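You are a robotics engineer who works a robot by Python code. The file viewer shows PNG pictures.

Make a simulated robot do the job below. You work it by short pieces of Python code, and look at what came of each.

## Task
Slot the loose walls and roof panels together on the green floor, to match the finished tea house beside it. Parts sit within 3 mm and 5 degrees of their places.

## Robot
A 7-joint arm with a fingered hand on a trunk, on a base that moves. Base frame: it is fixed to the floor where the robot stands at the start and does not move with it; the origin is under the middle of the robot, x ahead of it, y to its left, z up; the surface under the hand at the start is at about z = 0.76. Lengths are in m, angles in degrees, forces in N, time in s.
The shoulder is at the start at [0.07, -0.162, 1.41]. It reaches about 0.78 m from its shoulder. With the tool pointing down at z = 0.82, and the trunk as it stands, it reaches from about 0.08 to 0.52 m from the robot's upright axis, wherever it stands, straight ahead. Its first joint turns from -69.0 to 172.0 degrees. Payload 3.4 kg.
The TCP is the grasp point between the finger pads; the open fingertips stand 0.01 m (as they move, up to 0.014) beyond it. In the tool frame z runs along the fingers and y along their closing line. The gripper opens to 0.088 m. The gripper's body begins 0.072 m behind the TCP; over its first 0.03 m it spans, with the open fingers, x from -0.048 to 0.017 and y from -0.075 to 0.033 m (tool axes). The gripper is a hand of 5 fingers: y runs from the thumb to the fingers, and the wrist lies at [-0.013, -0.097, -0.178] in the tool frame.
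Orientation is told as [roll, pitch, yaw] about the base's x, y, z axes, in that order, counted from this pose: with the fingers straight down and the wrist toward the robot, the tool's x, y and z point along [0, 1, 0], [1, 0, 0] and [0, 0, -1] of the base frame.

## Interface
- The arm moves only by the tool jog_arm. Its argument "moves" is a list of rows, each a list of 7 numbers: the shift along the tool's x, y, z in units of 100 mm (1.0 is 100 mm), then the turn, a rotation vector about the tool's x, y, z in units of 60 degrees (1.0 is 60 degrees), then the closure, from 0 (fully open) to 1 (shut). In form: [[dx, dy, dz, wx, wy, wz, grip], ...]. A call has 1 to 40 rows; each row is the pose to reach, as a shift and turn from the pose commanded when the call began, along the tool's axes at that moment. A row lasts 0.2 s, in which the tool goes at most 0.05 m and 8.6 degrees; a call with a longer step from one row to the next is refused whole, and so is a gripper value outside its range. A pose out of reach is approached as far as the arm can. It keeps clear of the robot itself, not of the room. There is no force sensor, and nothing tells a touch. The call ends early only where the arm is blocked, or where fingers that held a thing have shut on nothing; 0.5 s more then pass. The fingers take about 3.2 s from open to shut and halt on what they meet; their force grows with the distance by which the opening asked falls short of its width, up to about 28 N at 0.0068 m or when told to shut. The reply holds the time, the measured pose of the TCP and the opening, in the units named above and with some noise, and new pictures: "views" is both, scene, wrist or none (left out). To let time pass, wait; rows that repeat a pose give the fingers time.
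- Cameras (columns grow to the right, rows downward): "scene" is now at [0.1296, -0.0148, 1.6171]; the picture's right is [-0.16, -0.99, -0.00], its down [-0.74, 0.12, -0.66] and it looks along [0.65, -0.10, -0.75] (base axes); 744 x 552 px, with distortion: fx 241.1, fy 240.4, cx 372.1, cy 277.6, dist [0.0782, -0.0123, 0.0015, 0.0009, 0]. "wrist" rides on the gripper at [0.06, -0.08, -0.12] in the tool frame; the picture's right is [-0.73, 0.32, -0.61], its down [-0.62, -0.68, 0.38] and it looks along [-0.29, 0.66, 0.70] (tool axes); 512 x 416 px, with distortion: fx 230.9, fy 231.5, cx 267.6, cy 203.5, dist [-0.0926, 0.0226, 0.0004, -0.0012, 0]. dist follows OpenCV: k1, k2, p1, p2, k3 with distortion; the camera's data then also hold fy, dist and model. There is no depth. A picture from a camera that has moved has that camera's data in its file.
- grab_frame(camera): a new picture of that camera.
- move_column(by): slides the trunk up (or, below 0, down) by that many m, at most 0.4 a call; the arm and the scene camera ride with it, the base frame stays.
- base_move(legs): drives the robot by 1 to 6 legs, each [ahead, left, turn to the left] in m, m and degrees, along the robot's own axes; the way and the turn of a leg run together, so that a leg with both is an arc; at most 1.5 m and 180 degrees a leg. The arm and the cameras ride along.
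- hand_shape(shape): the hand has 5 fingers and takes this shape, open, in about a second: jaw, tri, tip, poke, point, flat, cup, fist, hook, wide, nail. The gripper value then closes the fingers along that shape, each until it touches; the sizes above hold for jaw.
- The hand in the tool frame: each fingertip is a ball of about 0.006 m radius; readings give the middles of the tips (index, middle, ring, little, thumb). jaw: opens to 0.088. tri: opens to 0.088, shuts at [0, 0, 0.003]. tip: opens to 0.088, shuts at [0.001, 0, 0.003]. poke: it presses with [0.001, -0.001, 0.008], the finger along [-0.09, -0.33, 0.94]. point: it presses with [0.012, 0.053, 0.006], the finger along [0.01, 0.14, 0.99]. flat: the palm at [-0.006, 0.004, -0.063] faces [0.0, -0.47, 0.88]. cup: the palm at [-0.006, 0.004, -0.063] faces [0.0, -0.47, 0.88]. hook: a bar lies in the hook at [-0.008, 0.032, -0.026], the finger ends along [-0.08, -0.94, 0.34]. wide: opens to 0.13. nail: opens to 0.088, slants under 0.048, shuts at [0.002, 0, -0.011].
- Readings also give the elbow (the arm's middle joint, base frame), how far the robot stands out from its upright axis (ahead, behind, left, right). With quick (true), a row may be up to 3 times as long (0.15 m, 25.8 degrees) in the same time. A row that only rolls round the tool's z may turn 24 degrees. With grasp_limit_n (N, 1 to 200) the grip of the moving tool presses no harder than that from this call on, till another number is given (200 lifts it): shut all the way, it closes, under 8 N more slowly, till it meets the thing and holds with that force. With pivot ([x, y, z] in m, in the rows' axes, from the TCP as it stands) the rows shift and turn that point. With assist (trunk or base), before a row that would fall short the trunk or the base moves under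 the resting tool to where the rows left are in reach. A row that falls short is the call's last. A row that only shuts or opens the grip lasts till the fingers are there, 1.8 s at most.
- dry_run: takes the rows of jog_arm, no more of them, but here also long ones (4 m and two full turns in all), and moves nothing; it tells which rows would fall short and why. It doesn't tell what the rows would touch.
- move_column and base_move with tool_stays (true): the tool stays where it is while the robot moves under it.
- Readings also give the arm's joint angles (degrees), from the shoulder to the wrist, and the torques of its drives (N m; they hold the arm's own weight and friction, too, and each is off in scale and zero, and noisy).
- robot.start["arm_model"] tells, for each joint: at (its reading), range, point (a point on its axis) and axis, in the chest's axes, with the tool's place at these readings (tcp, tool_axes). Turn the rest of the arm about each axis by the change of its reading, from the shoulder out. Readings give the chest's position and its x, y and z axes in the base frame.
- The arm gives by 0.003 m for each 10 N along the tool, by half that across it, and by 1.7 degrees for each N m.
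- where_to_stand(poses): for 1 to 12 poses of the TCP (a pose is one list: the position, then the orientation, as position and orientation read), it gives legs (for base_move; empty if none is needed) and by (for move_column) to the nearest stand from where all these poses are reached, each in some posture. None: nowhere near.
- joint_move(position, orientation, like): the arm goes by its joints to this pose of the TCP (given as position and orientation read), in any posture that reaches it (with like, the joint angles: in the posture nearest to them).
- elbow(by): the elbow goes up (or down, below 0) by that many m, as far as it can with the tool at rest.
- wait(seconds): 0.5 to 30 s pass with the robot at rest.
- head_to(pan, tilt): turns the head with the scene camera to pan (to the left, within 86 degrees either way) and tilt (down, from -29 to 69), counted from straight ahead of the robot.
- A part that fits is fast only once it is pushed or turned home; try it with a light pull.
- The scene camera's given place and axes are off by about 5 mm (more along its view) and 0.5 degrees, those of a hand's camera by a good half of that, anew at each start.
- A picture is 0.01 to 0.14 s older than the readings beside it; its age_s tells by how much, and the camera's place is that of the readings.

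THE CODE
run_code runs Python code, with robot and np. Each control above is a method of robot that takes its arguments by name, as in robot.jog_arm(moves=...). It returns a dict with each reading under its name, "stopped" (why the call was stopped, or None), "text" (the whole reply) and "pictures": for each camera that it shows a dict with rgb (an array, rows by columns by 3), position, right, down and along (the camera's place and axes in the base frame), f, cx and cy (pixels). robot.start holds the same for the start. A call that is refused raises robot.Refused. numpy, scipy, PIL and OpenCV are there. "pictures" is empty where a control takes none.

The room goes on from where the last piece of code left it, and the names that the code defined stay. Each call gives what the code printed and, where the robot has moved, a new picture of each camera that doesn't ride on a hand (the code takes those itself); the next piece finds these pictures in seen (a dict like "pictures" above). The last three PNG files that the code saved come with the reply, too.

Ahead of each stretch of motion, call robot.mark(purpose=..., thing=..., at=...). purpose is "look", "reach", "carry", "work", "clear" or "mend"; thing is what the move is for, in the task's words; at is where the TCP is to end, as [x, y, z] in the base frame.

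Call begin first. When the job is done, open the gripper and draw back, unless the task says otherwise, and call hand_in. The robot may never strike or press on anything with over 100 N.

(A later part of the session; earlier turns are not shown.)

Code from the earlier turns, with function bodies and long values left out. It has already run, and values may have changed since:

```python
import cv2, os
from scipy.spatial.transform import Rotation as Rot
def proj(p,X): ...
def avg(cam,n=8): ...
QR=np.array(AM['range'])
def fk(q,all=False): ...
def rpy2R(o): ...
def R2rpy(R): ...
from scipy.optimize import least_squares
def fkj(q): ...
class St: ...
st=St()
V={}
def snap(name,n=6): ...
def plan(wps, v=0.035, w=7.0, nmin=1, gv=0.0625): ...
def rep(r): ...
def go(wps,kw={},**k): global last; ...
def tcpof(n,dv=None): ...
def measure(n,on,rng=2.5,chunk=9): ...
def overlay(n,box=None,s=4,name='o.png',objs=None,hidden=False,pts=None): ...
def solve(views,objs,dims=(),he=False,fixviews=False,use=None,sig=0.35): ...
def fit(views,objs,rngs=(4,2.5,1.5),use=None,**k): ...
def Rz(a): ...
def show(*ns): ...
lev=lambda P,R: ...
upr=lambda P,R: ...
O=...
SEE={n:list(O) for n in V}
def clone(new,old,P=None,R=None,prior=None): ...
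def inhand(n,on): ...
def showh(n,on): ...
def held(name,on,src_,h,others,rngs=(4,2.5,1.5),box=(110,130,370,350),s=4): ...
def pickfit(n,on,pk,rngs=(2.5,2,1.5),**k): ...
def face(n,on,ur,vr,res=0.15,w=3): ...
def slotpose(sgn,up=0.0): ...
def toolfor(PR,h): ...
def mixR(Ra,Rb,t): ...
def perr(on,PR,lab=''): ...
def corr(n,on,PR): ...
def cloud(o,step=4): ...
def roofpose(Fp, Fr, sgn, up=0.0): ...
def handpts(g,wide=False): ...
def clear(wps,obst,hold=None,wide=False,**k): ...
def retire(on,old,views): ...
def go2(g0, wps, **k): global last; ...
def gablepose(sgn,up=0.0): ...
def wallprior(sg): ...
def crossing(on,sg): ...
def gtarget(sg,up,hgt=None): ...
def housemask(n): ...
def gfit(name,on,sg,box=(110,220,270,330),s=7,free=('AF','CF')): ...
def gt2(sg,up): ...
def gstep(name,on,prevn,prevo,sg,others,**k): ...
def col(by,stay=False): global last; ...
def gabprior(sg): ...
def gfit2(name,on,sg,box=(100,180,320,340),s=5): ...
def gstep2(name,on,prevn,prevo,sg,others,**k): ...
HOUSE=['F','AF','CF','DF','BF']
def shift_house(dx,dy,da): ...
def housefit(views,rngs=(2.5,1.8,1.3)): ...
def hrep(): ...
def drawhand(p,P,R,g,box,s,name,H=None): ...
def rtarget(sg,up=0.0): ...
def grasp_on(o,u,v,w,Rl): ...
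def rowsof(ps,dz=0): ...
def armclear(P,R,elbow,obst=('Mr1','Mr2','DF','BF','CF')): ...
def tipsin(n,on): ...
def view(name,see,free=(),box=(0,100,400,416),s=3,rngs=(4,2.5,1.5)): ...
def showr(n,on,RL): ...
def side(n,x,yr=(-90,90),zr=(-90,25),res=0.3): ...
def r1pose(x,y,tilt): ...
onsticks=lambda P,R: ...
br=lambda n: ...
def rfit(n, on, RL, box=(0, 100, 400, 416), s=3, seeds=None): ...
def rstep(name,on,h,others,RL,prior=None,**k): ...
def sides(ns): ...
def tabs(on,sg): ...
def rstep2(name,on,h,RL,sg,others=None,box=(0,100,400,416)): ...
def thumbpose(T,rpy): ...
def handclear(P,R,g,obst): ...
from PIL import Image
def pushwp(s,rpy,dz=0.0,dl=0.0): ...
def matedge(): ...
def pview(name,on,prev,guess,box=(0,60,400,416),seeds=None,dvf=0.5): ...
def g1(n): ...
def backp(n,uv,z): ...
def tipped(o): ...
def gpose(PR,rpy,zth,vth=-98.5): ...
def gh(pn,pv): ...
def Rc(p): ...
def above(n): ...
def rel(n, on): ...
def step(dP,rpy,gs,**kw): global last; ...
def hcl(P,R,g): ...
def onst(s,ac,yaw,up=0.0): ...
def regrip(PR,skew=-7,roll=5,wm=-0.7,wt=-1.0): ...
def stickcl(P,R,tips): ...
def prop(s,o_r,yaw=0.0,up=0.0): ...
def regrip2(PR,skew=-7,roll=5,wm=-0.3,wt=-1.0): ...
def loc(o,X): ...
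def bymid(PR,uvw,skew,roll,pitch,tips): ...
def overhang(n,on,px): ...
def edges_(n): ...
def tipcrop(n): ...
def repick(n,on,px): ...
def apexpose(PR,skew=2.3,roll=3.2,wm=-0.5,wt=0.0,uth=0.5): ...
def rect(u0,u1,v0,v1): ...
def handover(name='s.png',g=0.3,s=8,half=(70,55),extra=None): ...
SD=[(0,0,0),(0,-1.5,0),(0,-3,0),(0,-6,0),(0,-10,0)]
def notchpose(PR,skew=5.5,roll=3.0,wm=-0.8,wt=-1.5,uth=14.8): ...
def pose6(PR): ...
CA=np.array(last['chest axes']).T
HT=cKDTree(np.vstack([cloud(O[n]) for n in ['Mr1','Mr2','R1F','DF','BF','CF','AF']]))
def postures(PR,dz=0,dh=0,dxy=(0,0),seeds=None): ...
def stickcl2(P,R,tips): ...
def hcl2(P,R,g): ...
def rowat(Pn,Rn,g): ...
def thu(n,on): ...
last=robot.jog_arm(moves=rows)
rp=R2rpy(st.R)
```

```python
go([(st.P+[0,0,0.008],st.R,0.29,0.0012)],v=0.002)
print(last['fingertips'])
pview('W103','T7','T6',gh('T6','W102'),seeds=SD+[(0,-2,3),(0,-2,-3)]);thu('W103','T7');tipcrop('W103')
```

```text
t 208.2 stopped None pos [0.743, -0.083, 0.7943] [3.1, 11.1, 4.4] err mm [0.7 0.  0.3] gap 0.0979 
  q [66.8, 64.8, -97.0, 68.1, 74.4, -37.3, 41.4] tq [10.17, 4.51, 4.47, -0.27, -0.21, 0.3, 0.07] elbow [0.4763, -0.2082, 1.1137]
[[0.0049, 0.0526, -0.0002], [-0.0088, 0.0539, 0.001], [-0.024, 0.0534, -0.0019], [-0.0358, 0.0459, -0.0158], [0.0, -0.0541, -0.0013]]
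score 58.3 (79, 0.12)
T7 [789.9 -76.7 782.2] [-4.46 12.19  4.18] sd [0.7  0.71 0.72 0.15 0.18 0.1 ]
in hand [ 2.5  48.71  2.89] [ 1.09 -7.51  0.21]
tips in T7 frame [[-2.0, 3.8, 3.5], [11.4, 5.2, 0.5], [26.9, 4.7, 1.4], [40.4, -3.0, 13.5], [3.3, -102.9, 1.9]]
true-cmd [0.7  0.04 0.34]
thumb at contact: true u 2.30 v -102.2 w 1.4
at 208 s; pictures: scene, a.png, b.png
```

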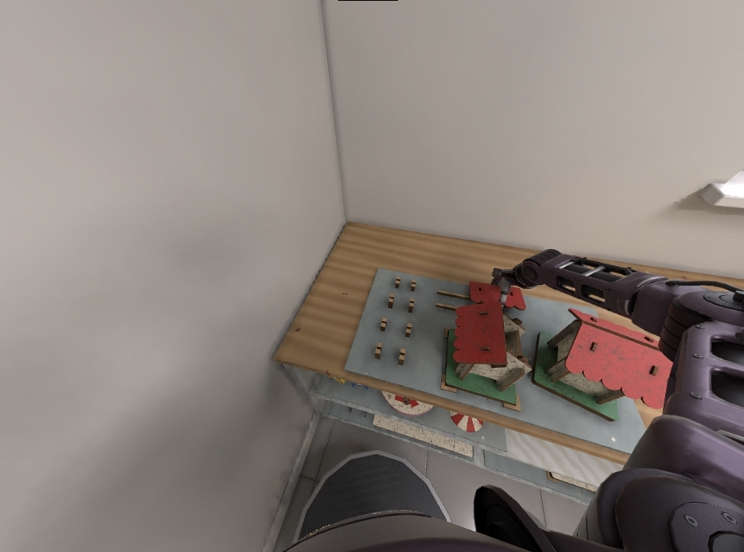

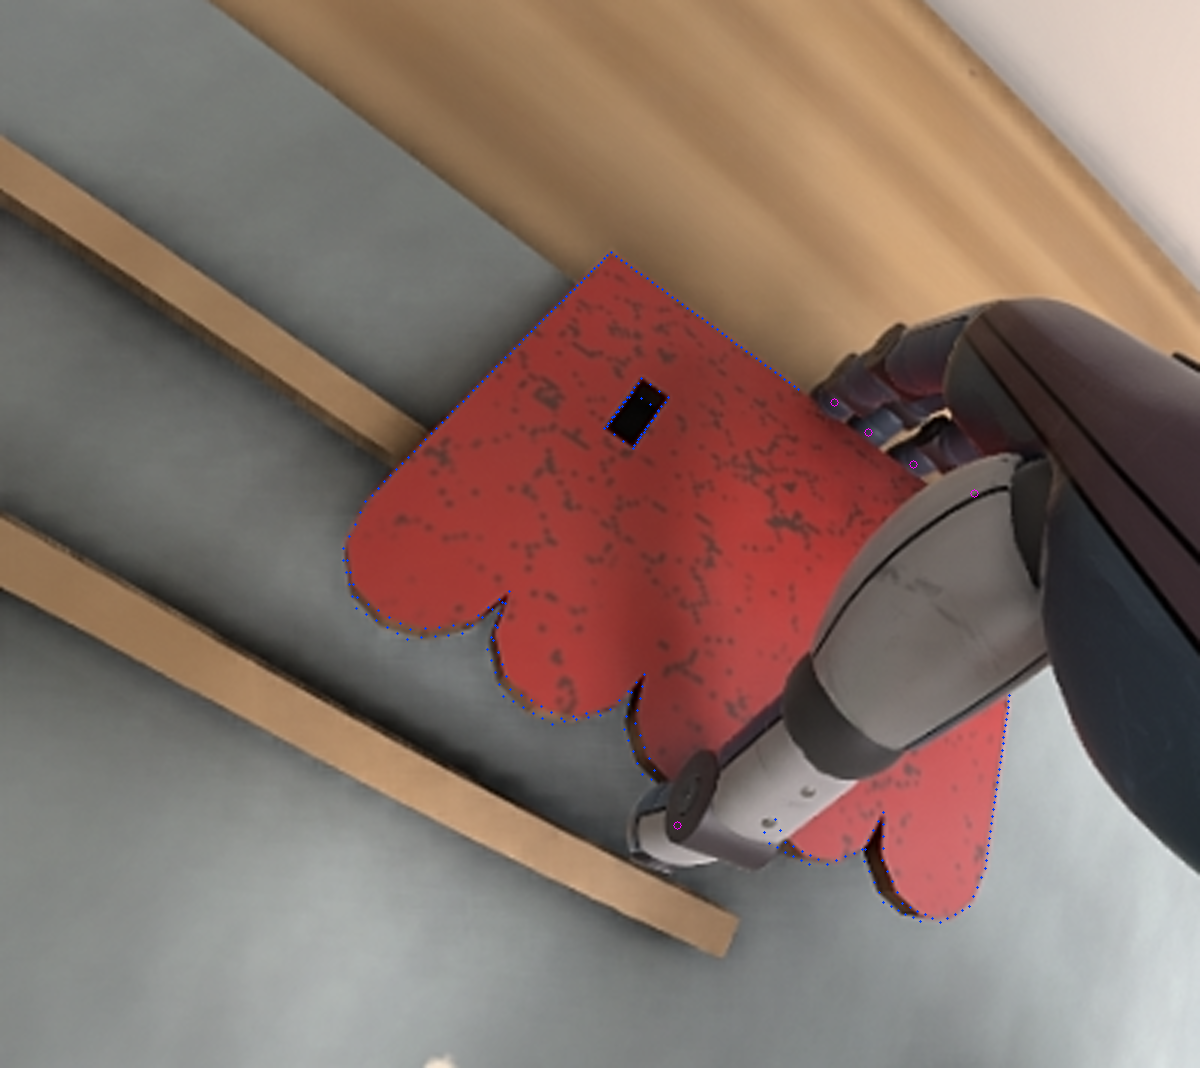

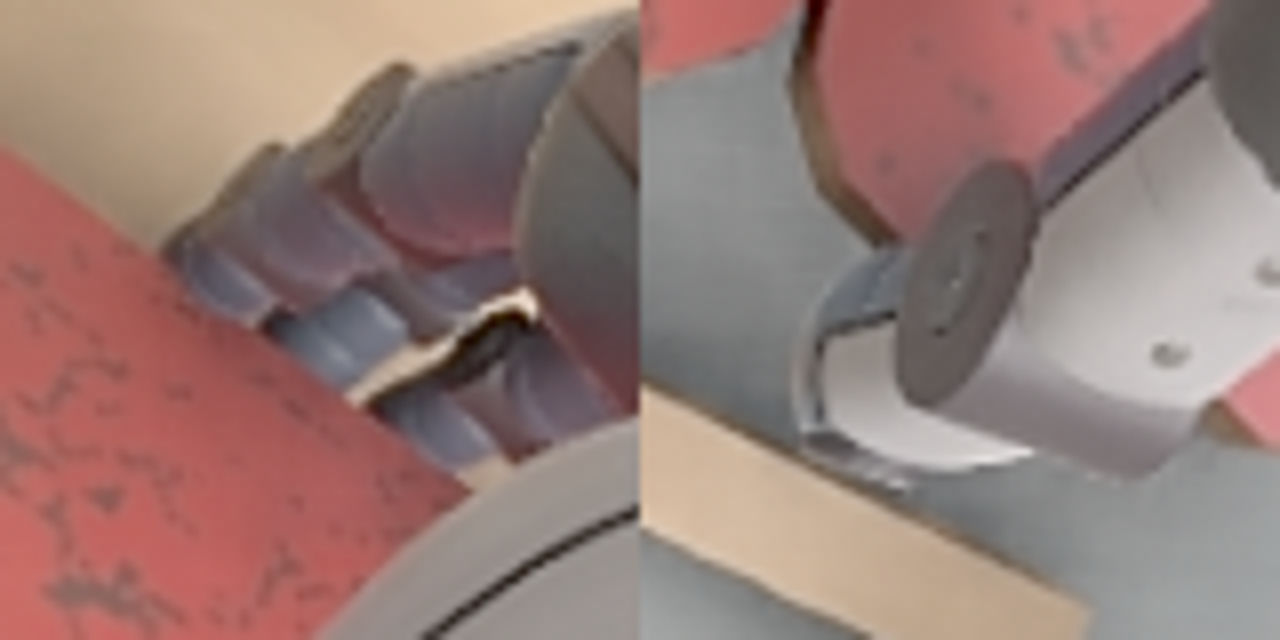

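```python
h2=inhand('W103','T7');P,R=tcpof('W103');st.P=P-[0.0003,0.0003,0.0003]
PL=toolfor(rtarget(1,0.005),h2);print(PL[0],R2rpy(PL[1]),hcl2(*PL,0.27))
m=O['Mr1']
for u,v in[(-70.3,0),(-70.3,-25),(-70.3,-50),(-70.3,-90),(-35,0),(0,0),(35,0)]:
    x=((m['P']+m['R']@np.array([u,v,3])/1000-PL[0])@PL[1]*1000);print(x.round(0),'from hand axis',round((x[1]+97)*-0.695+(x[2]+178)*0.72))
wA=[([0.742,-0.07,0.812],(6,4,25),0.29),([0.735,-0.055,0.825],(7,-4,52),0.29)]
wB=[([0.715,-0.055,0.90],(7,-10,68),0.29),([0.675,-0.07,0.975],(7,-19,80),0.29),([0.59,-0.10,0.982],(7,-29,91),0.29),(toolfor(rtarget(1,0.045),h2)[0],PL[1],0.29)]
clear(wA+wB,['Mr1','Mr2','R1F','DF','BF','CF'],hold=('roof',h2),wide=True,v=0.02,w=5)
rows=plan(wA+wB+[(PL[0],PL[1],0.29)],v=0.02,w=5)[0];print(len(rows));print(robot.dry_run(moves=rows)['text'])
CH=np.array(last['chest position'])
for w_ in wA+wB+[(PL[0],PL[1])]:
    R_=rpy2R(w_[1]) if np.ndim(w_[1])==1 else w_[1];print([(a_,b.tolist(),c.tolist(),d) for a_,b,c,d in postures((np.array(w_[0]),R_),seeds=[np.array([60,62,-85,70,95,-35,-10.])])])
```

```text
[ 0.5283 -0.0978  0.9167] [  7.4149 -36.1005  94.5756] (-5, 'Mr1', [-35, -60, -90, 16])
[-44. -62. -83.] from hand axis 44
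[-26. -67. -66.] from hand axis 60
[ -9. -71. -49.] from hand axis 75
[ 20. -78. -22.] from hand axis 99
[ -33.  -90. -102.] from hand axis 50
[ -22. -117. -120.] from hand axis 56
[ -11. -145. -139.] from hand axis 61
clearance hand/part: 63R1F/100Mr2 58R1F/100Mr2 53R1F/101Mr2 48R1F/102Mr2 44R1F/104Mr2 41R1F/101CF 40R1F/97CF 40R1F/92CF 43R1F/88CF 46R1F/83CF 52R1F/79CF 62R1F/73CF 70Mr2/65CF 75Mr2/56CF 83Mr2/45R1F 93Mr2/34R1F 92Mr2/31R1F 87Mr2/33R1F 76Mr2/37R1F 63Mr2/41DF 50Mr2/47DF 41Mr1/51DF 34Mr1/46Mr1 30Mr1/40Mr1 25Mr1/35Mr1 20Mr1/29Mr1 16Mr1/24Mr1
29
every row is in reach
fingertips at the last pose, as now bent (base frame): [[0.519, -0.056, 0.948], [0.533, -0.053, 0.948], [0.547, -0.053, 0.947], [0.563, -0.064, 0.952], [0.531, -0.143, 0.886]]
[(50, [58.0, 68.0, -84.0, 70.0, 90.0, -31.0, 6.0], [0.46, -0.23, 1.11], 51)]
[(39, [46.0, 66.0, -63.0, 60.0, 120.0, -42.0, -51.0], [0.46, -0.22, 1.09], 44)]
[(25, [51.0, 72.0, -61.0, 65.0, 130.0, -56.0, -66.0], [0.45, -0.25, 1.12], 95)]
[(13, [48.0, 80.0, -53.0, 71.0, 142.0, -68.0, -76.0], [0.43, -0.28, 1.14], 138)]
[(1, [85.0, 93.0, -104.0, 81.0, 163.0, -74.0, -98.0], [0.38, -0.31, 1.17], 113)]
[]
[]
at 208 s; pictures: scene
```

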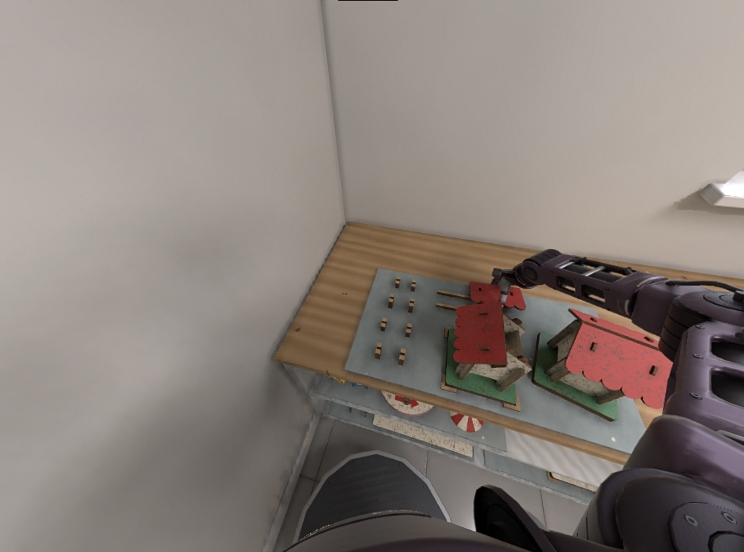

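```python
def swivel(PR,dz=0,dh=0):
    A=Rz(dh)@CA;c=CH+[0,0,dz];out=[];Pt,Rt=A.T@(PR[0]-c),A.T@PR[1]
    for q3 in range(-120,61,20):
        def f(x):
            q=np.r_[x[:2],q3,x[2:]];p,r=fkj(q)[:2];return np.r_[Pt-p,0.3*Rot.from_matrix(Rt@r.T).as_rotvec()]
        s=least_squares(f,[30,60,80,120,-65,-60.]);q=np.r_[s.x[:2],q3,s.x[2:]]
        if s.cost<1e-8:
            el=fk(q,True)[2][3]@A.T+c;wr=PR[0]+PR[1]@[-0.013,-0.097,-0.178];fa=wr+np.linspace(0,1,30)[:,None]*(el-wr)
            out.append((round(min((q-QR[:,0]).min(),(QR[:,1]-q).min())),q.round(0).astype(int).tolist(),el.round(2).tolist(),round(1000*(HT.query(fa)[0].min()-0.04))))
    return out
for nm,PR in[('hover',toolfor(rtarget(1,0.045),h2)),('place',PL)]:
    for dz in(0,0.06):
        print(nm,dz)
        for x in swivel(PR,dz): print('   ',x)
```

```text
hover 0
    (-7, [89, 98, -120, 84, 171, -78, -113], [0.36, -0.33, 1.17], 53)
    (-12, [64, 97, -100, 84, 176, -78, -117], [0.36, -0.32, 1.18], 53)
    (-16, [40, 97, -80, 84, 180, -78, -121], [0.37, -0.32, 1.19], 53)
    (-21, [15, 98, -60, 84, 185, -78, -125], [0.38, -0.31, 1.2], 53)
    (-31, [-14, 103, -40, 84, 195, -79, -133], [0.4, -0.3, 1.23], 53)
    (1, [-61, 77, 40, 84, 161, -80, -105], [0.34, -0.33, 1.14], 53)
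    (-56, [15, 30, 60, 84, 96, -137, -61], [0.38, -0.16, 0.94], 41)
hover 0.06
    (-19, [72, 89, -120, 76, 183, -78, -129], [0.39, -0.3, 1.22], 53)
    (-18, [52, 89, -100, 76, 182, -78, -129], [0.39, -0.31, 1.22], 53)
    (-18, [33, 89, -80, 76, 182, -78, -129], [0.39, -0.31, 1.22], 53)
    (-18, [13, 89, -60, 76, 182, -78, -128], [0.39, -0.31, 1.22], 53)
    (-17, [-7, 89, -40, 76, 181, -78, -128], [0.39, -0.31, 1.21], 53)
    (-16, [-26, 88, -20, 76, 180, -78, -127], [0.39, -0.31, 1.21], 53)
    (-8, [-38, 83, 0, 76, 172, -79, -121], [0.37, -0.31, 1.19], 53)
    (-20, [-70, 92, 20, 76, 184, -78, -130], [0.4, -0.3, 1.22], 53)
    (-23, [-89, 91, 40, 76, 183, -78, -129], [0.39, -0.3, 1.22], 53)
    (-55, [13, 27, 60, 76, 85, -136, -77], [0.37, -0.15, 0.99], 49)
place 0
    (-13, [80, 93, -120, 85, 177, -73, -121], [0.38, -0.32, 1.17], 20)
    (-15, [59, 93, -100, 85, 179, -73, -122], [0.38, -0.31, 1.17], 20)
    (-16, [37, 93, -80, 85, 180, -73, -124], [0.38, -0.31, 1.17], 20)
    (-18, [15, 93, -60, 85, 182, -73, -125], [0.39, -0.31, 1.18], 20)
    (-21, [-7, 95, -40, 85, 185, -73, -128], [0.39, -0.31, 1.19], 20)
    (-11, [-77, 85, 40, 85, 174, -73, -118], [0.37, -0.32, 1.16], 20)
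    (-56, [15, 24, 60, 85, 89, -137, -67], [0.37, -0.14, 0.92], 15)
place 0.06
    (-24, [66, 84, -120, 75, 188, -75, -135], [0.41, -0.29, 1.2], 20)
    (-21, [48, 85, -100, 75, 185, -75, -133], [0.41, -0.29, 1.2], 20)
    (-18, [31, 85, -80, 75, 182, -74, -131], [0.4, -0.3, 1.19], 20)
    (-15, [13, 84, -60, 75, 179, -74, -128], [0.4, -0.3, 1.19], 20)
    (-10, [-3, 82, -40, 75, 174, -75, -125], [0.39, -0.3, 1.18], 20)
    (-3, [-16, 78, -20, 75, 167, -75, -120], [0.37, -0.31, 1.16], 20)
    (-50, [-78, 111, 0, 76, 214, -82, -154], [0.46, -0.24, 1.23], 20)
    (-35, [-84, 102, 20, 76, 199, -77, -143], [0.43, -0.27, 1.22], 20)
    (-32, [-98, 98, 40, 76, 192, -75, -138], [0.42, -0.28, 1.21], 20)
    (-54, [13, 23, 60, 75, 77, -135, -84], [0.36, -0.13, 0.98], 19)
at 208 s; pictures: none, as the robot has not moved
```

```python
def swivel2(PR,dz=0,dh=0,dxy=(0,0)):
    A=Rz(dh)@CA;c=CH+[dxy[0],dxy[1],dz];out=[];Pt,Rt=A.T@(PR[0]-c),A.T@PR[1];x0=[10,0,80,130,-75,-80.]
    for q2 in range(45,91,5):
        def f(x):
            q=np.r_[x[:1],q2,x[1:]];p,r=fkj(q)[:2];return np.r_[Pt-p,0.3*Rot.from_matrix(Rt@r.T).as_rotvec()]
        s=least_squares(f,x0);q=np.r_[s.x[:1],q2,s.x[1:]]
        if s.cost<1e-8:
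            x0=s.x;el=fk(q,True)[2][3]@A.T+c;wr=PR[0]+PR[1]@[-0.013,-0.097,-0.178];fa=wr+np.linspace(0,1,30)[:,None]*(el-wr)
            out.append((round(min((q-QR[:,0]).min(),(QR[:,1]-q).min())),q.round(0).astype(int).tolist(),el.round(2).tolist(),round(1000*(HT.query(fa)[0].min()-0.04))))
    return out
PH=toolfor(rtarget(1,0.030),h2)
for x in swivel2(PL): print(x)
for dz,dh,dxy in[(0,0,(0,0)),(0.06,0,(0,0)),(0.12,0,(0,0)),(0,-10,(0,0)),(0,-20,(0,0)),(0,15,(0,0)),(0.06,-15,(0,0)),(0,0,(0,-0.1)),(0,0,(-0.05,-0.05))]:
    print(dz,dh,dxy,'place',max(swivel2(PL,dz,dh,dxy)),'hover',max(swivel2(PH,dz,dh,dxy))[:2])
```

```text
(-22, [-12, 45, 36, 85, 119, -103, -76], [0.32, -0.26, 0.97], 19)
(-16, [-17, 50, 32, 85, 125, -97, -80], [0.32, -0.28, 0.99], 20)
(-10, [-22, 55, 29, 85, 131, -91, -84], [0.32, -0.29, 1.02], 20)
(-6, [-27, 60, 26, 85, 137, -87, -89], [0.32, -0.31, 1.04], 20)
(-2, [-32, 65, 23, 85, 144, -83, -94], [0.33, -0.32, 1.06], 20)
(2, [-37, 70, 22, 85, 151, -79, -99], [0.33, -0.32, 1.09], 20)
(4, [-43, 75, 21, 85, 158, -77, -105], [0.34, -0.32, 1.11], 20)
(-1, [-53, 80, 23, 85, 165, -75, -111], [0.36, -0.32, 1.13], 20)
(-10, [-76, 85, 39, 85, 174, -73, -118], [0.37, -0.32, 1.16], 20)
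0 0 (0, 0) place (4, [-43, 75, 21, 85, 158, -77, -105], [0.34, -0.32, 1.11], 20) hover (1, [-51, 75, 31, 85, 158, -80, -103])
0.06 0 (0, 0) place (2, [-20, 75, -11, 75, 162, -76, -116], [0.36, -0.31, 1.15], 20) hover (2, [-30, 75, 2, 76, 160, -79, -113])
0.12 0 (0, 0) place (-1, [2, 70, -41, 62, 165, -79, -125], [0.38, -0.28, 1.18], 20) hover (-1, [-8, 70, -24, 64, 159, -82, -120])
0 -10 (0, 0) place (5, [11, 75, -30, 83, 154, -76, -100], [0.34, -0.33, 1.09], 20) hover (4, [16, 80, -36, 83, 159, -77, -102])
0 -20 (0, 0) place (4, [43, 65, -58, 79, 150, -77, -96], [0.33, -0.34, 1.08], 20) hover (0, [37, 65, -46, 79, 146, -81, -91])
0 15 (0, 0) place (-4, [-64, 55, 50, 83, 151, -85, -103], [0.33, -0.29, 1.09], 20) hover (-7, [-68, 55, 55, 83, 152, -88, -101])
0.06 -15 (0, 0) place (4, [32, 65, -55, 72, 152, -77, -107], [0.35, -0.32, 1.12], 20) hover (3, [45, 70, -73, 73, 161, -77, -111])
0 0 (0, -0.1) place (18, [-18, 70, 2, 98, 146, -62, -91], [0.36, -0.4, 1.07], 20) hover (16, [-24, 70, 12, 99, 146, -65, -88])
0 0 (-0.05, -0.05) place (7, [0, 75, -17, 78, 155, -74, -100], [0.34, -0.34, 1.09], 20) hover (3, [-2, 80, -17, 79, 161, -75, -102])
at 208 s; pictures: none, as the robot has not moved
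```

```python
p0=robot.start['pictures']['scene'];im=np.array(Image.fromarray(p0['rgb']).resize((1488,1104),Image.LANCZOS))
sc0=dict(avg('scene',1));sc0.update({k:np.array(p0[k]) for k in('position','right','down','along')})
for (cx,cy),colr in[((0.078,0.0545),(0,255,0)),((0.083,-0.036),(255,255,0))]:
    X=np.array([[cx+0.261*np.cos(t),cy+0.261*np.sin(t),0.0] for t in np.linspace(-2.2,2.2,60)])
    for u,v in proj(sc0,X): cv2.circle(im,(int(u*2),int(v*2)),2,colr,-1)
Image.fromarray(im).save('s.png')
print(max(swivel2(PL,0,0,(0.005,-0.09))),max(swivel2(PH,0,0,(0.005,-0.09))))
for w_ in [(st.P,st.R)]+wA+wB[:3]:
    R_=rpy2R(w_[1]) if np.ndim(w_[1])==1 else w_[1];print([(a_,b.tolist(),c.tolist(),d) for a_,b,c,d in postures((np.array(w_[0]),R_),dxy=(0.005,-0.09),seeds=[np.array([60,62,-85,70,95,-35,-10.])])])
```

```text
(17, [-23, 70, 6, 98, 147, -63, -92], [0.36, -0.4, 1.07], 20) (15, [-29, 70, 16, 99, 147, -66, -89], [0.35, -0.4, 1.08], 40)
[(37, [68.0, 56.0, -95.0, 71.0, 64.0, -44.0, 56.0], [0.5, -0.26, 1.1], 53)]
[(47, [64.0, 61.0, -89.0, 74.0, 72.0, -34.0, 29.0], [0.49, -0.28, 1.1], 48)]
[(47, [56.0, 60.0, -75.0, 68.0, 109.0, -34.0, -32.0], [0.48, -0.28, 1.09], 47)]
[(34, [59.0, 66.0, -69.0, 74.0, 121.0, -47.0, -51.0], [0.48, -0.31, 1.11], 97)]
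[(24, [54.0, 75.0, -58.0, 82.0, 134.0, -57.0, -63.0], [0.45, -0.34, 1.13], 136)]
[(6, [24.0, 88.0, -40.0, 94.0, 158.0, -58.0, -88.0], [0.41, -0.39, 1.16], 113)]
at 208 s; pictures: s.png
```

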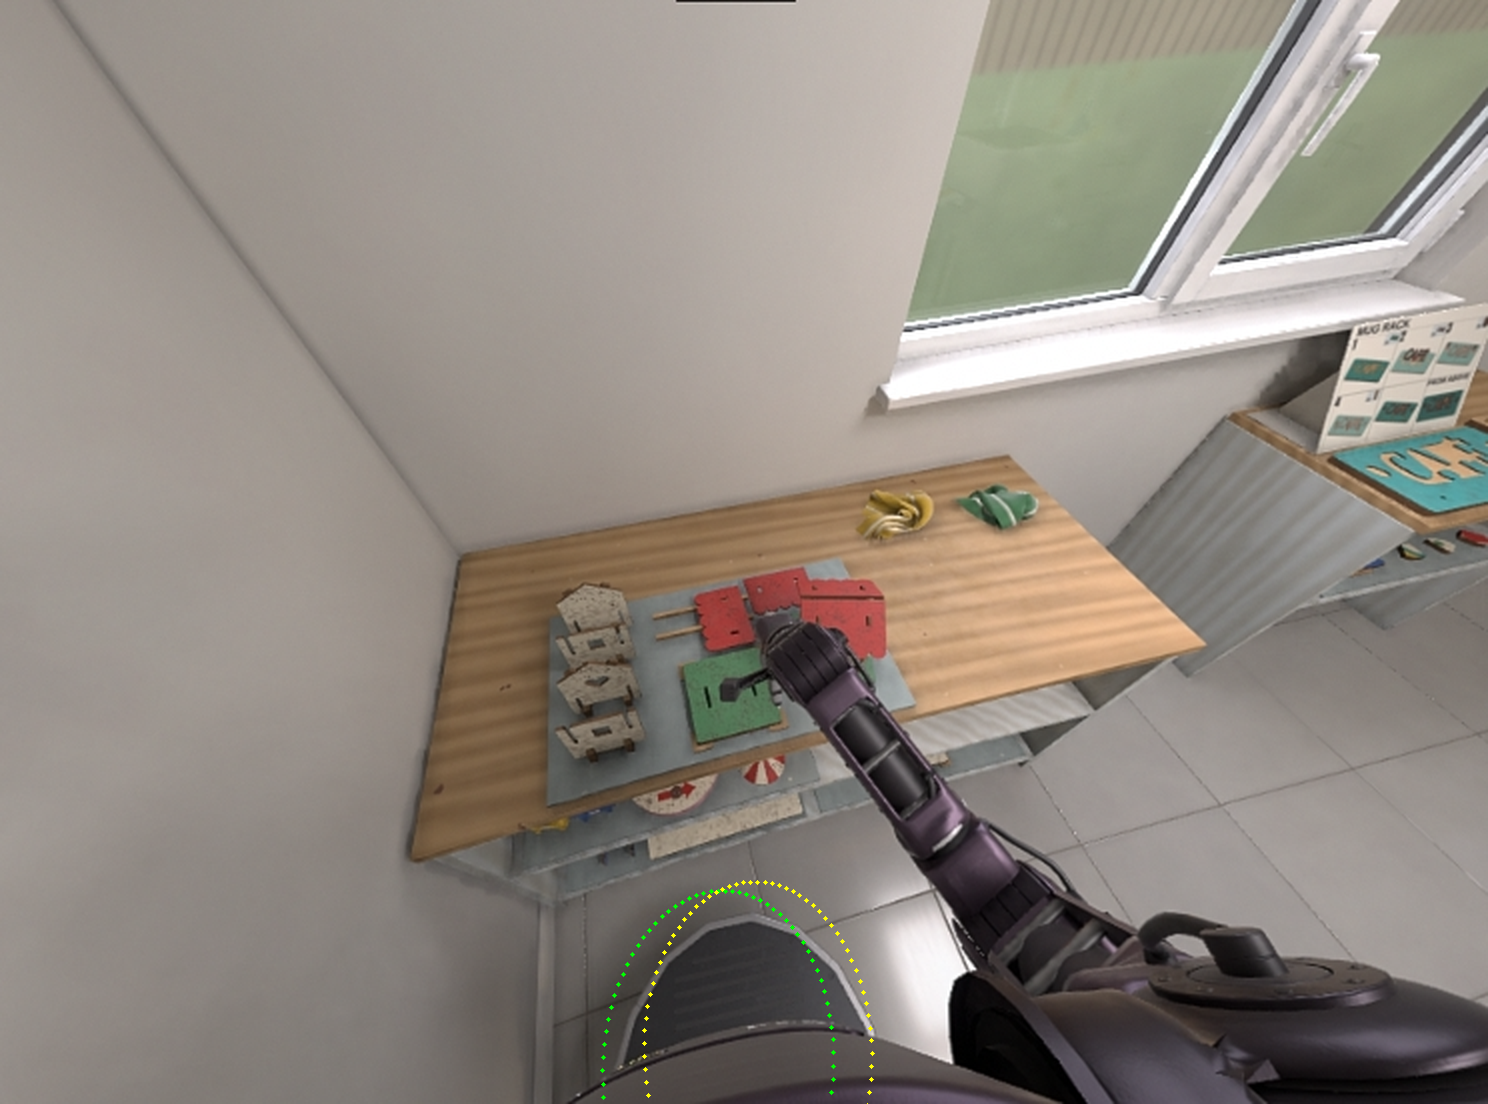

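```python
robot.mark(purpose='carry',thing='second roof panel',at=PL[0].round(4).tolist())
go(wA,v=0.01,w=4.5);print(last['fingertips'])
pview('W104','T8','T7',gh('T7','W103'),seeds=SD[:3]+[(0,-2,3),(0,-2,-3)]);thu('W104','T8');tipcrop('W104')
```

```text
t 211.2 stopped None pos [0.7354, -0.0567, 0.8251] [6.9, -4.2, 52.2] err mm [ 0.4 -1.7  0.1] gap 0.0979 
  q [52.7, 66.6, -73.9, 60.5, 127.1, -39.4, -53.8] tq [8.52, 6.12, 4.79, -0.13, 0.43, 0.19, 0.02] elbow [0.4597, -0.224, 1.0957]
[[0.0049, 0.0526, -0.0002], [-0.0088, 0.0539, 0.001], [-0.024, 0.0534, -0.0019], [-0.0358, 0.0459, -0.0158], [0.0, -0.0541, -0.0013]]
score 62.4 (81, 0.11)
T8 [763.  -16.5 826. ] [-0.6  -3.05 52.03] sd [0.7  0.7  0.72 0.13 0.18 0.1 ]
in hand [ 2.44 48.63  2.97] [ 1.14 -7.51  0.23]
tips in T8 frame [[-2.0, 3.9, 3.5], [11.4, 5.3, 0.6], [26.8, 4.8, 1.5], [40.4, -2.9, 13.6], [3.3, -102.8, 1.9]]
true-cmd [ 0.4 -1.7  0.1]
thumb at contact: true u 2.29 v -102.2 w 1.4
at 211 s; pictures: scene, a.png, b.png
```

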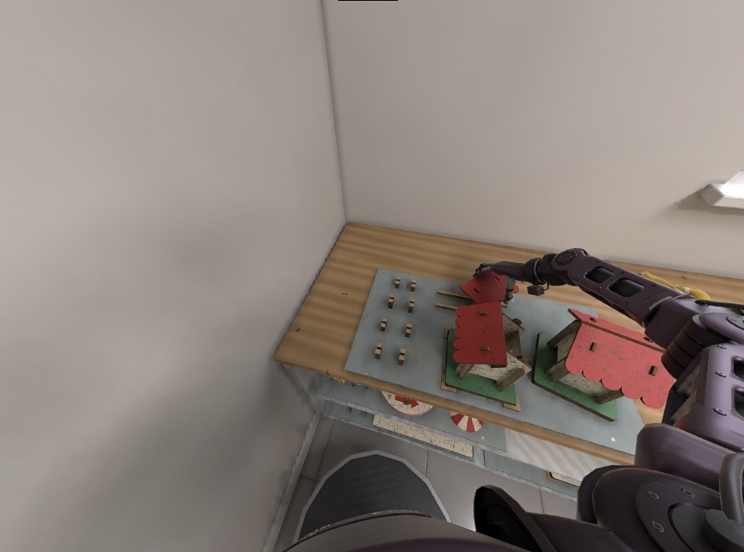

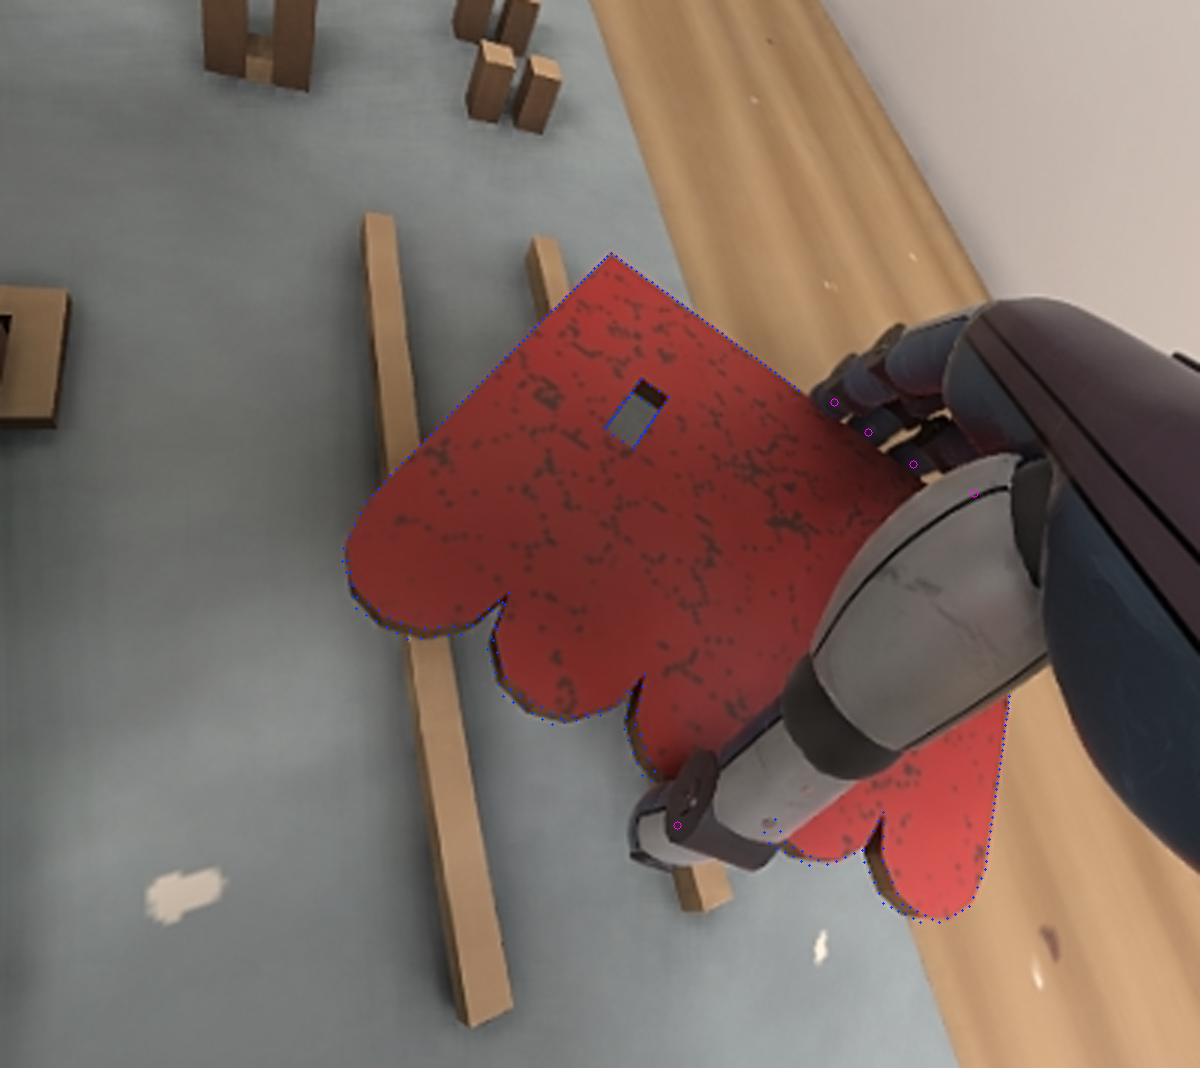

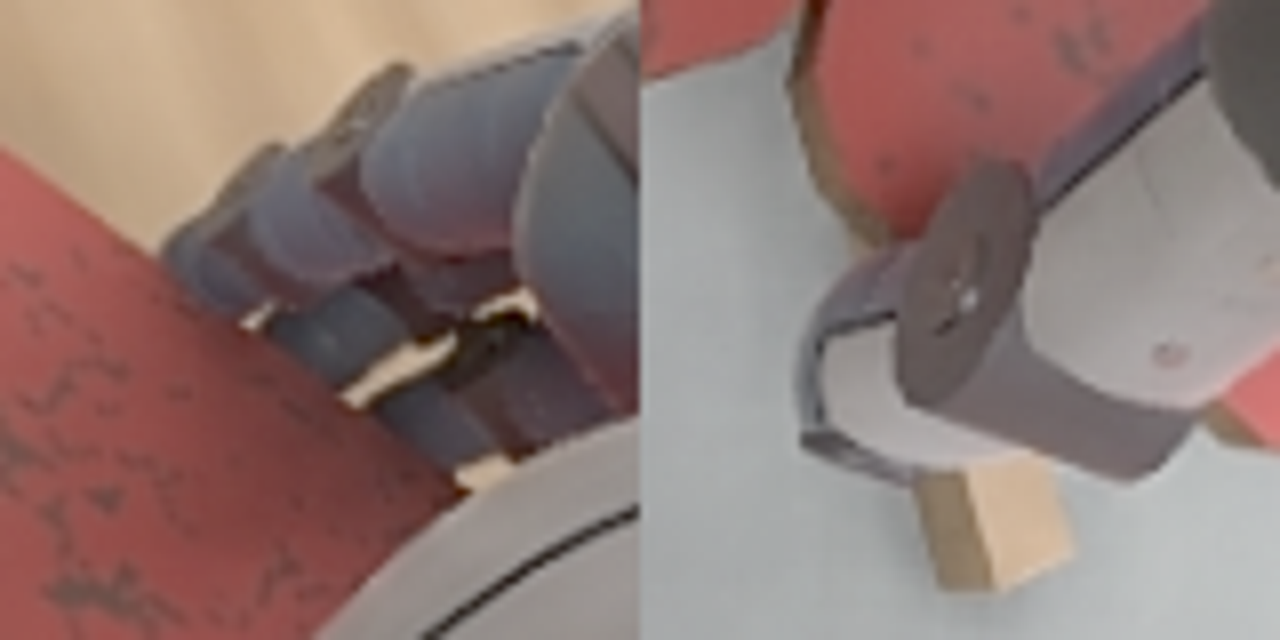

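```python
last=robot.base_move(legs=[[-0.041,-0.080,0]],tool_stays=True);rep(last);print(last['text'])
pview('W105','T9','T8',gh('T8','W104'),seeds=SD[:3]);thu('W105','T9')
```

```text
t 213.8 stopped None pos [0.7354, -0.0564, 0.8251] [6.9, -4.2, 52.2] err mm [ 0.4 -1.4  0.1] gap 0.0979 
  q [61.8, 60.6, -84.6, 67.7, 114.6, -31.3, -34.1] tq [9.95, 4.86, 5.07, -0.04, 0.3, 0.42, 0.01] elbow [0.4863, -0.2822, 1.0983]
time: 213.8
position: [0.7354, -0.0564, 0.8251]
orientation: [6.9, -4.2, 52.2]
finger_gap: 0.0979
shape: wide
fingertips: [[0.0049, 0.0526, -0.0002], [-0.0088, 0.0539, 0.001], [-0.024, 0.0534, -0.0019], [-0.0358, 0.0459, -0.0158], [0.0, -0.0541, -0.0013]]
joint angles: [61.8, 60.6, -84.6, 67.7, 114.6, -31.3, -34.1]
joint torques: [9.95, 4.86, 5.07, -0.04, 0.3, 0.42, 0.01]
elbow: [0.4863, -0.2822, 1.0983]
trunk travel left (down, up): [-0.666, 0.274]
robot x, y, heading: [0.0829, -0.032, 29.7]
stands out: [0.625, 0.261, 0.261, 0.487]
chest position: [0.0851, -0.0327, 1.1802]
chest axes: [[0.8705, 0.4921, -0.0009], [-0.4921, 0.8705, 0.002], [0.0018, -0.0013, 1.0]]
head pan, tilt: [-9.2, 49.0]
score 62.4 (81, 0.1)
T9 [763.  -16.2 826. ] [-0.63 -3.06 52.04] sd [0.7  0.7  0.72 0.13 0.18 0.1 ]
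in hand [ 2.45 48.63  2.96] [ 1.13 -7.54  0.23]
tips in T9 frame [[-2.0, 3.9, 3.5], [11.4, 5.3, 0.6], [26.8, 4.8, 1.4], [40.4, -2.9, 13.5], [3.3, -102.8, 1.9]]
true-cmd [ 0.4 -1.4  0.1]
thumb at contact: true u 2.29 v -102.2 w 1.4
at 214 s; pictures: scene, a.png
```

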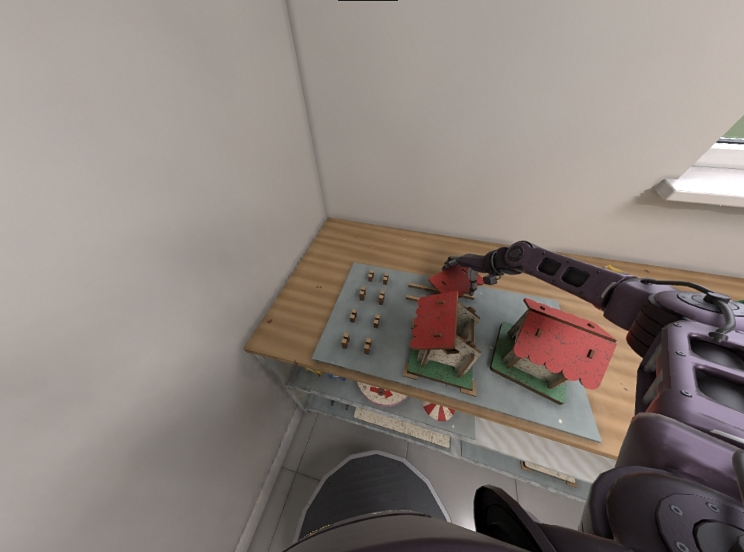

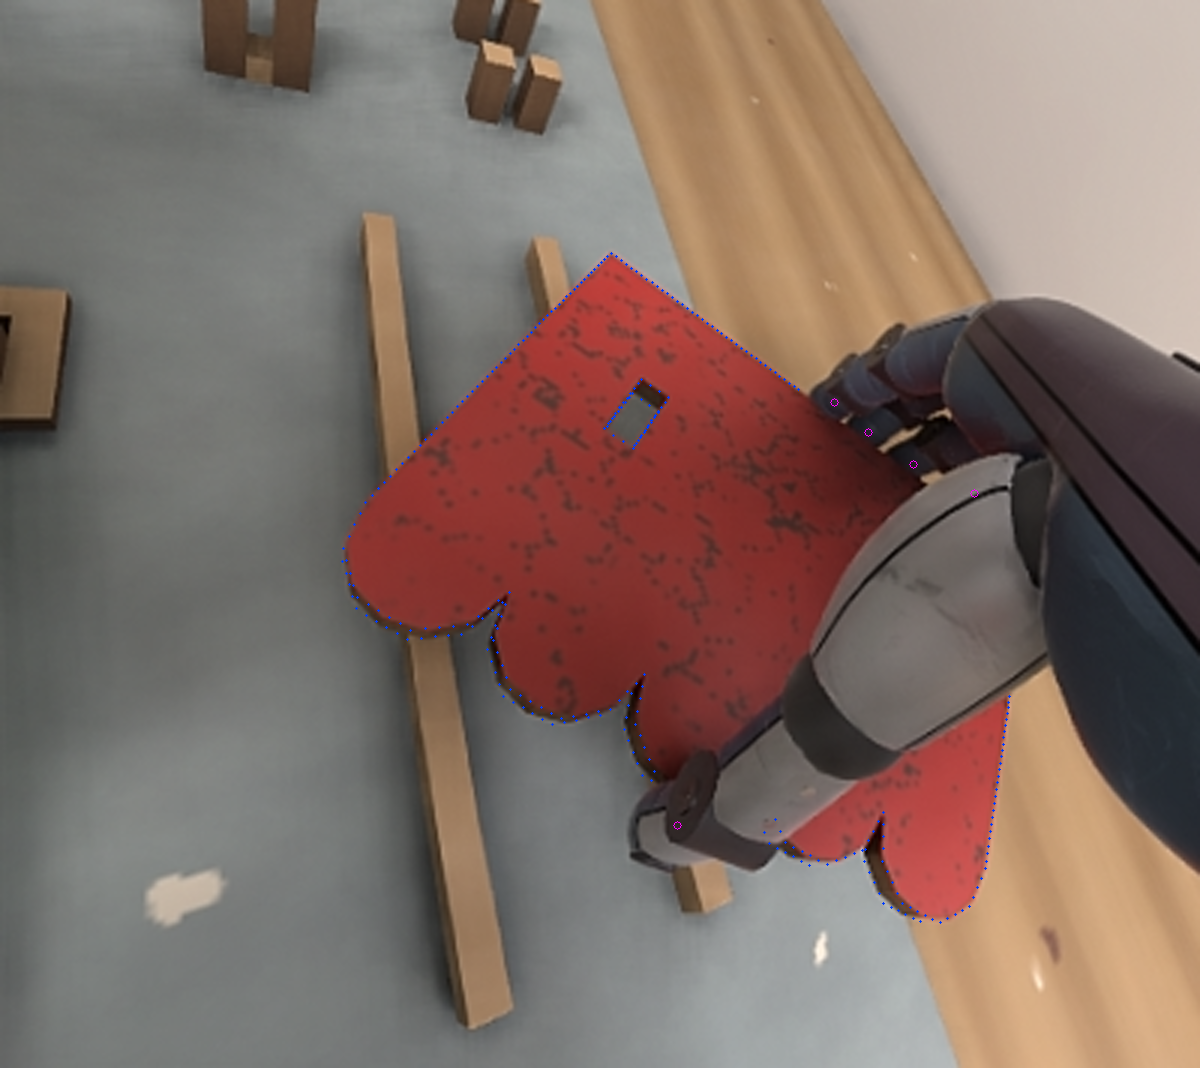

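```python
CH=np.array(last['chest position']);h2=inhand('W105','T9');PH=toolfor(rtarget(1,0.038),h2)
wB=[([0.722,-0.055,0.90],(7,-11,66),0.29),([0.682,-0.07,0.972],(7,-20,79),0.29),([0.595,-0.10,0.980],(7,-30,90),0.29),(PH[0],PH[1],0.29,0.013)]
clear(wB,['Mr1','Mr2','R1F','DF','BF','CF'],hold=('roof',h2),wide=True,v=0.016,w=4)
d=robot.dry_run(moves=plan(wB+[(PL[0],PL[1],0.29)],v=0.016,w=4)[0])['text'];print(d)
if d.startswith('every'):
    go(wB,v=0.016,w=4);print(last['fingertips'])
    HOUSE2=HOUSE+['R1F']
    snap('W106');V['W106']['sg']=[2]*3+[0.15]*3;V['W106']['mask']=housemask('W106');SEE['W106']=['U1']+HOUSE2+['M']
    P,R=tcpof('W106');clone('U1','R2',P+R@h2[0],R@h2[1]);overlay('W106',(0,60,400,416),3,'a.png',pts=P+V['W106']['tips']@R.T);sc=handover()
```

```text
clearance hand/part: 56R1F/77CF 63R1F/75CF 71Mr2/72CF 72Mr2/68CF 74Mr2/64CF 79Mr2/59CF 85Mr2/48R1F 93Mr2/40R1F 93Mr2/35R1F 90Mr2/34R1F 83Mr2/32R1F 73Mr2/36DF 60Mr2/40DF 47Mr2/45DF 39Mr1/49DF 33Mr1/46Mr1 30Mr1/42Mr1 28Mr1/38Mr1 24Mr1/35Mr1 21Mr1/32Mr1 18Mr1/29Mr1 15Mr1/26Mr1
every row is in reach
fingertips at the last pose, as now bent (base frame): [[0.519, -0.057, 0.948], [0.533, -0.054, 0.948], [0.547, -0.054, 0.947], [0.563, -0.065, 0.952], [0.532, -0.143, 0.885]]
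t 216.2 stopped stopped in row 5: the held thing left the tool; the commanded pose is now the measured one pos [0.7256, -0.0568, 0.8825] [6.8, -9.3, 63.0] err mm [195.9  59.8 -61.3] gap 0.0928 
  q [38.8, 57.7, -35.3, 71.8, 97.9, -55.3, -41.0] tq [9.96, 6.71, 4.85, 1.84, 0.43, 0.35, 0.03] elbow [0.4611, -0.2897, 1.0549]
time: 216.2
position: [0.7256, -0.0568, 0.8825]
orientation: [6.8, -9.3, 63.0]
finger_gap: 0.0928
shape: wide
fingertips: [[0.0054, 0.051, 0.0011], [-0.0091, 0.0523, 0.0014], [-0.0237, 0.0531, -0.0008], [-0.0362, 0.05, -0.0174], [-0.0005, -0.0517, -0.0001]]
joint angles: [38.8, 57.7, -35.3, 71.8, 97.9, -55.3, -41.0]
joint torques: [9.96, 6.71, 4.85, 1.84, 0.43, 0.35, 0.03]
elbow: [0.4611, -0.2897, 1.0549]
joints allow a turn about the tool's z of: [160.0, -30.0]
trunk travel left (down, up): [-0.666, 0.274]
robot x, y, heading: [0.0829, -0.0319, 29.7]
stands out: [0.617, 0.261, 0.261, 0.499]
chest position: [0.085, -0.033, 1.1799]
chest axes: [[0.8705, 0.4921, -0.0007], [-0.4921, 0.8705, 0.0023], [0.0017, -0.0017, 1.0]]
head pan, tilt: [-9.2, 49.0]
stopped in row 5: the held thing left the tool; the commanded pose is now the measured one
[[0.0054, 0.051, 0.0011], [-0.0091, 0.0523, 0.0014], [-0.0237, 0.0531, -0.0008], [-0.0362, 0.05, -0.0174], [-0.0005, -0.0517, -0.0001]]
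at 216 s; pictures: scene, a.png, s.png
```

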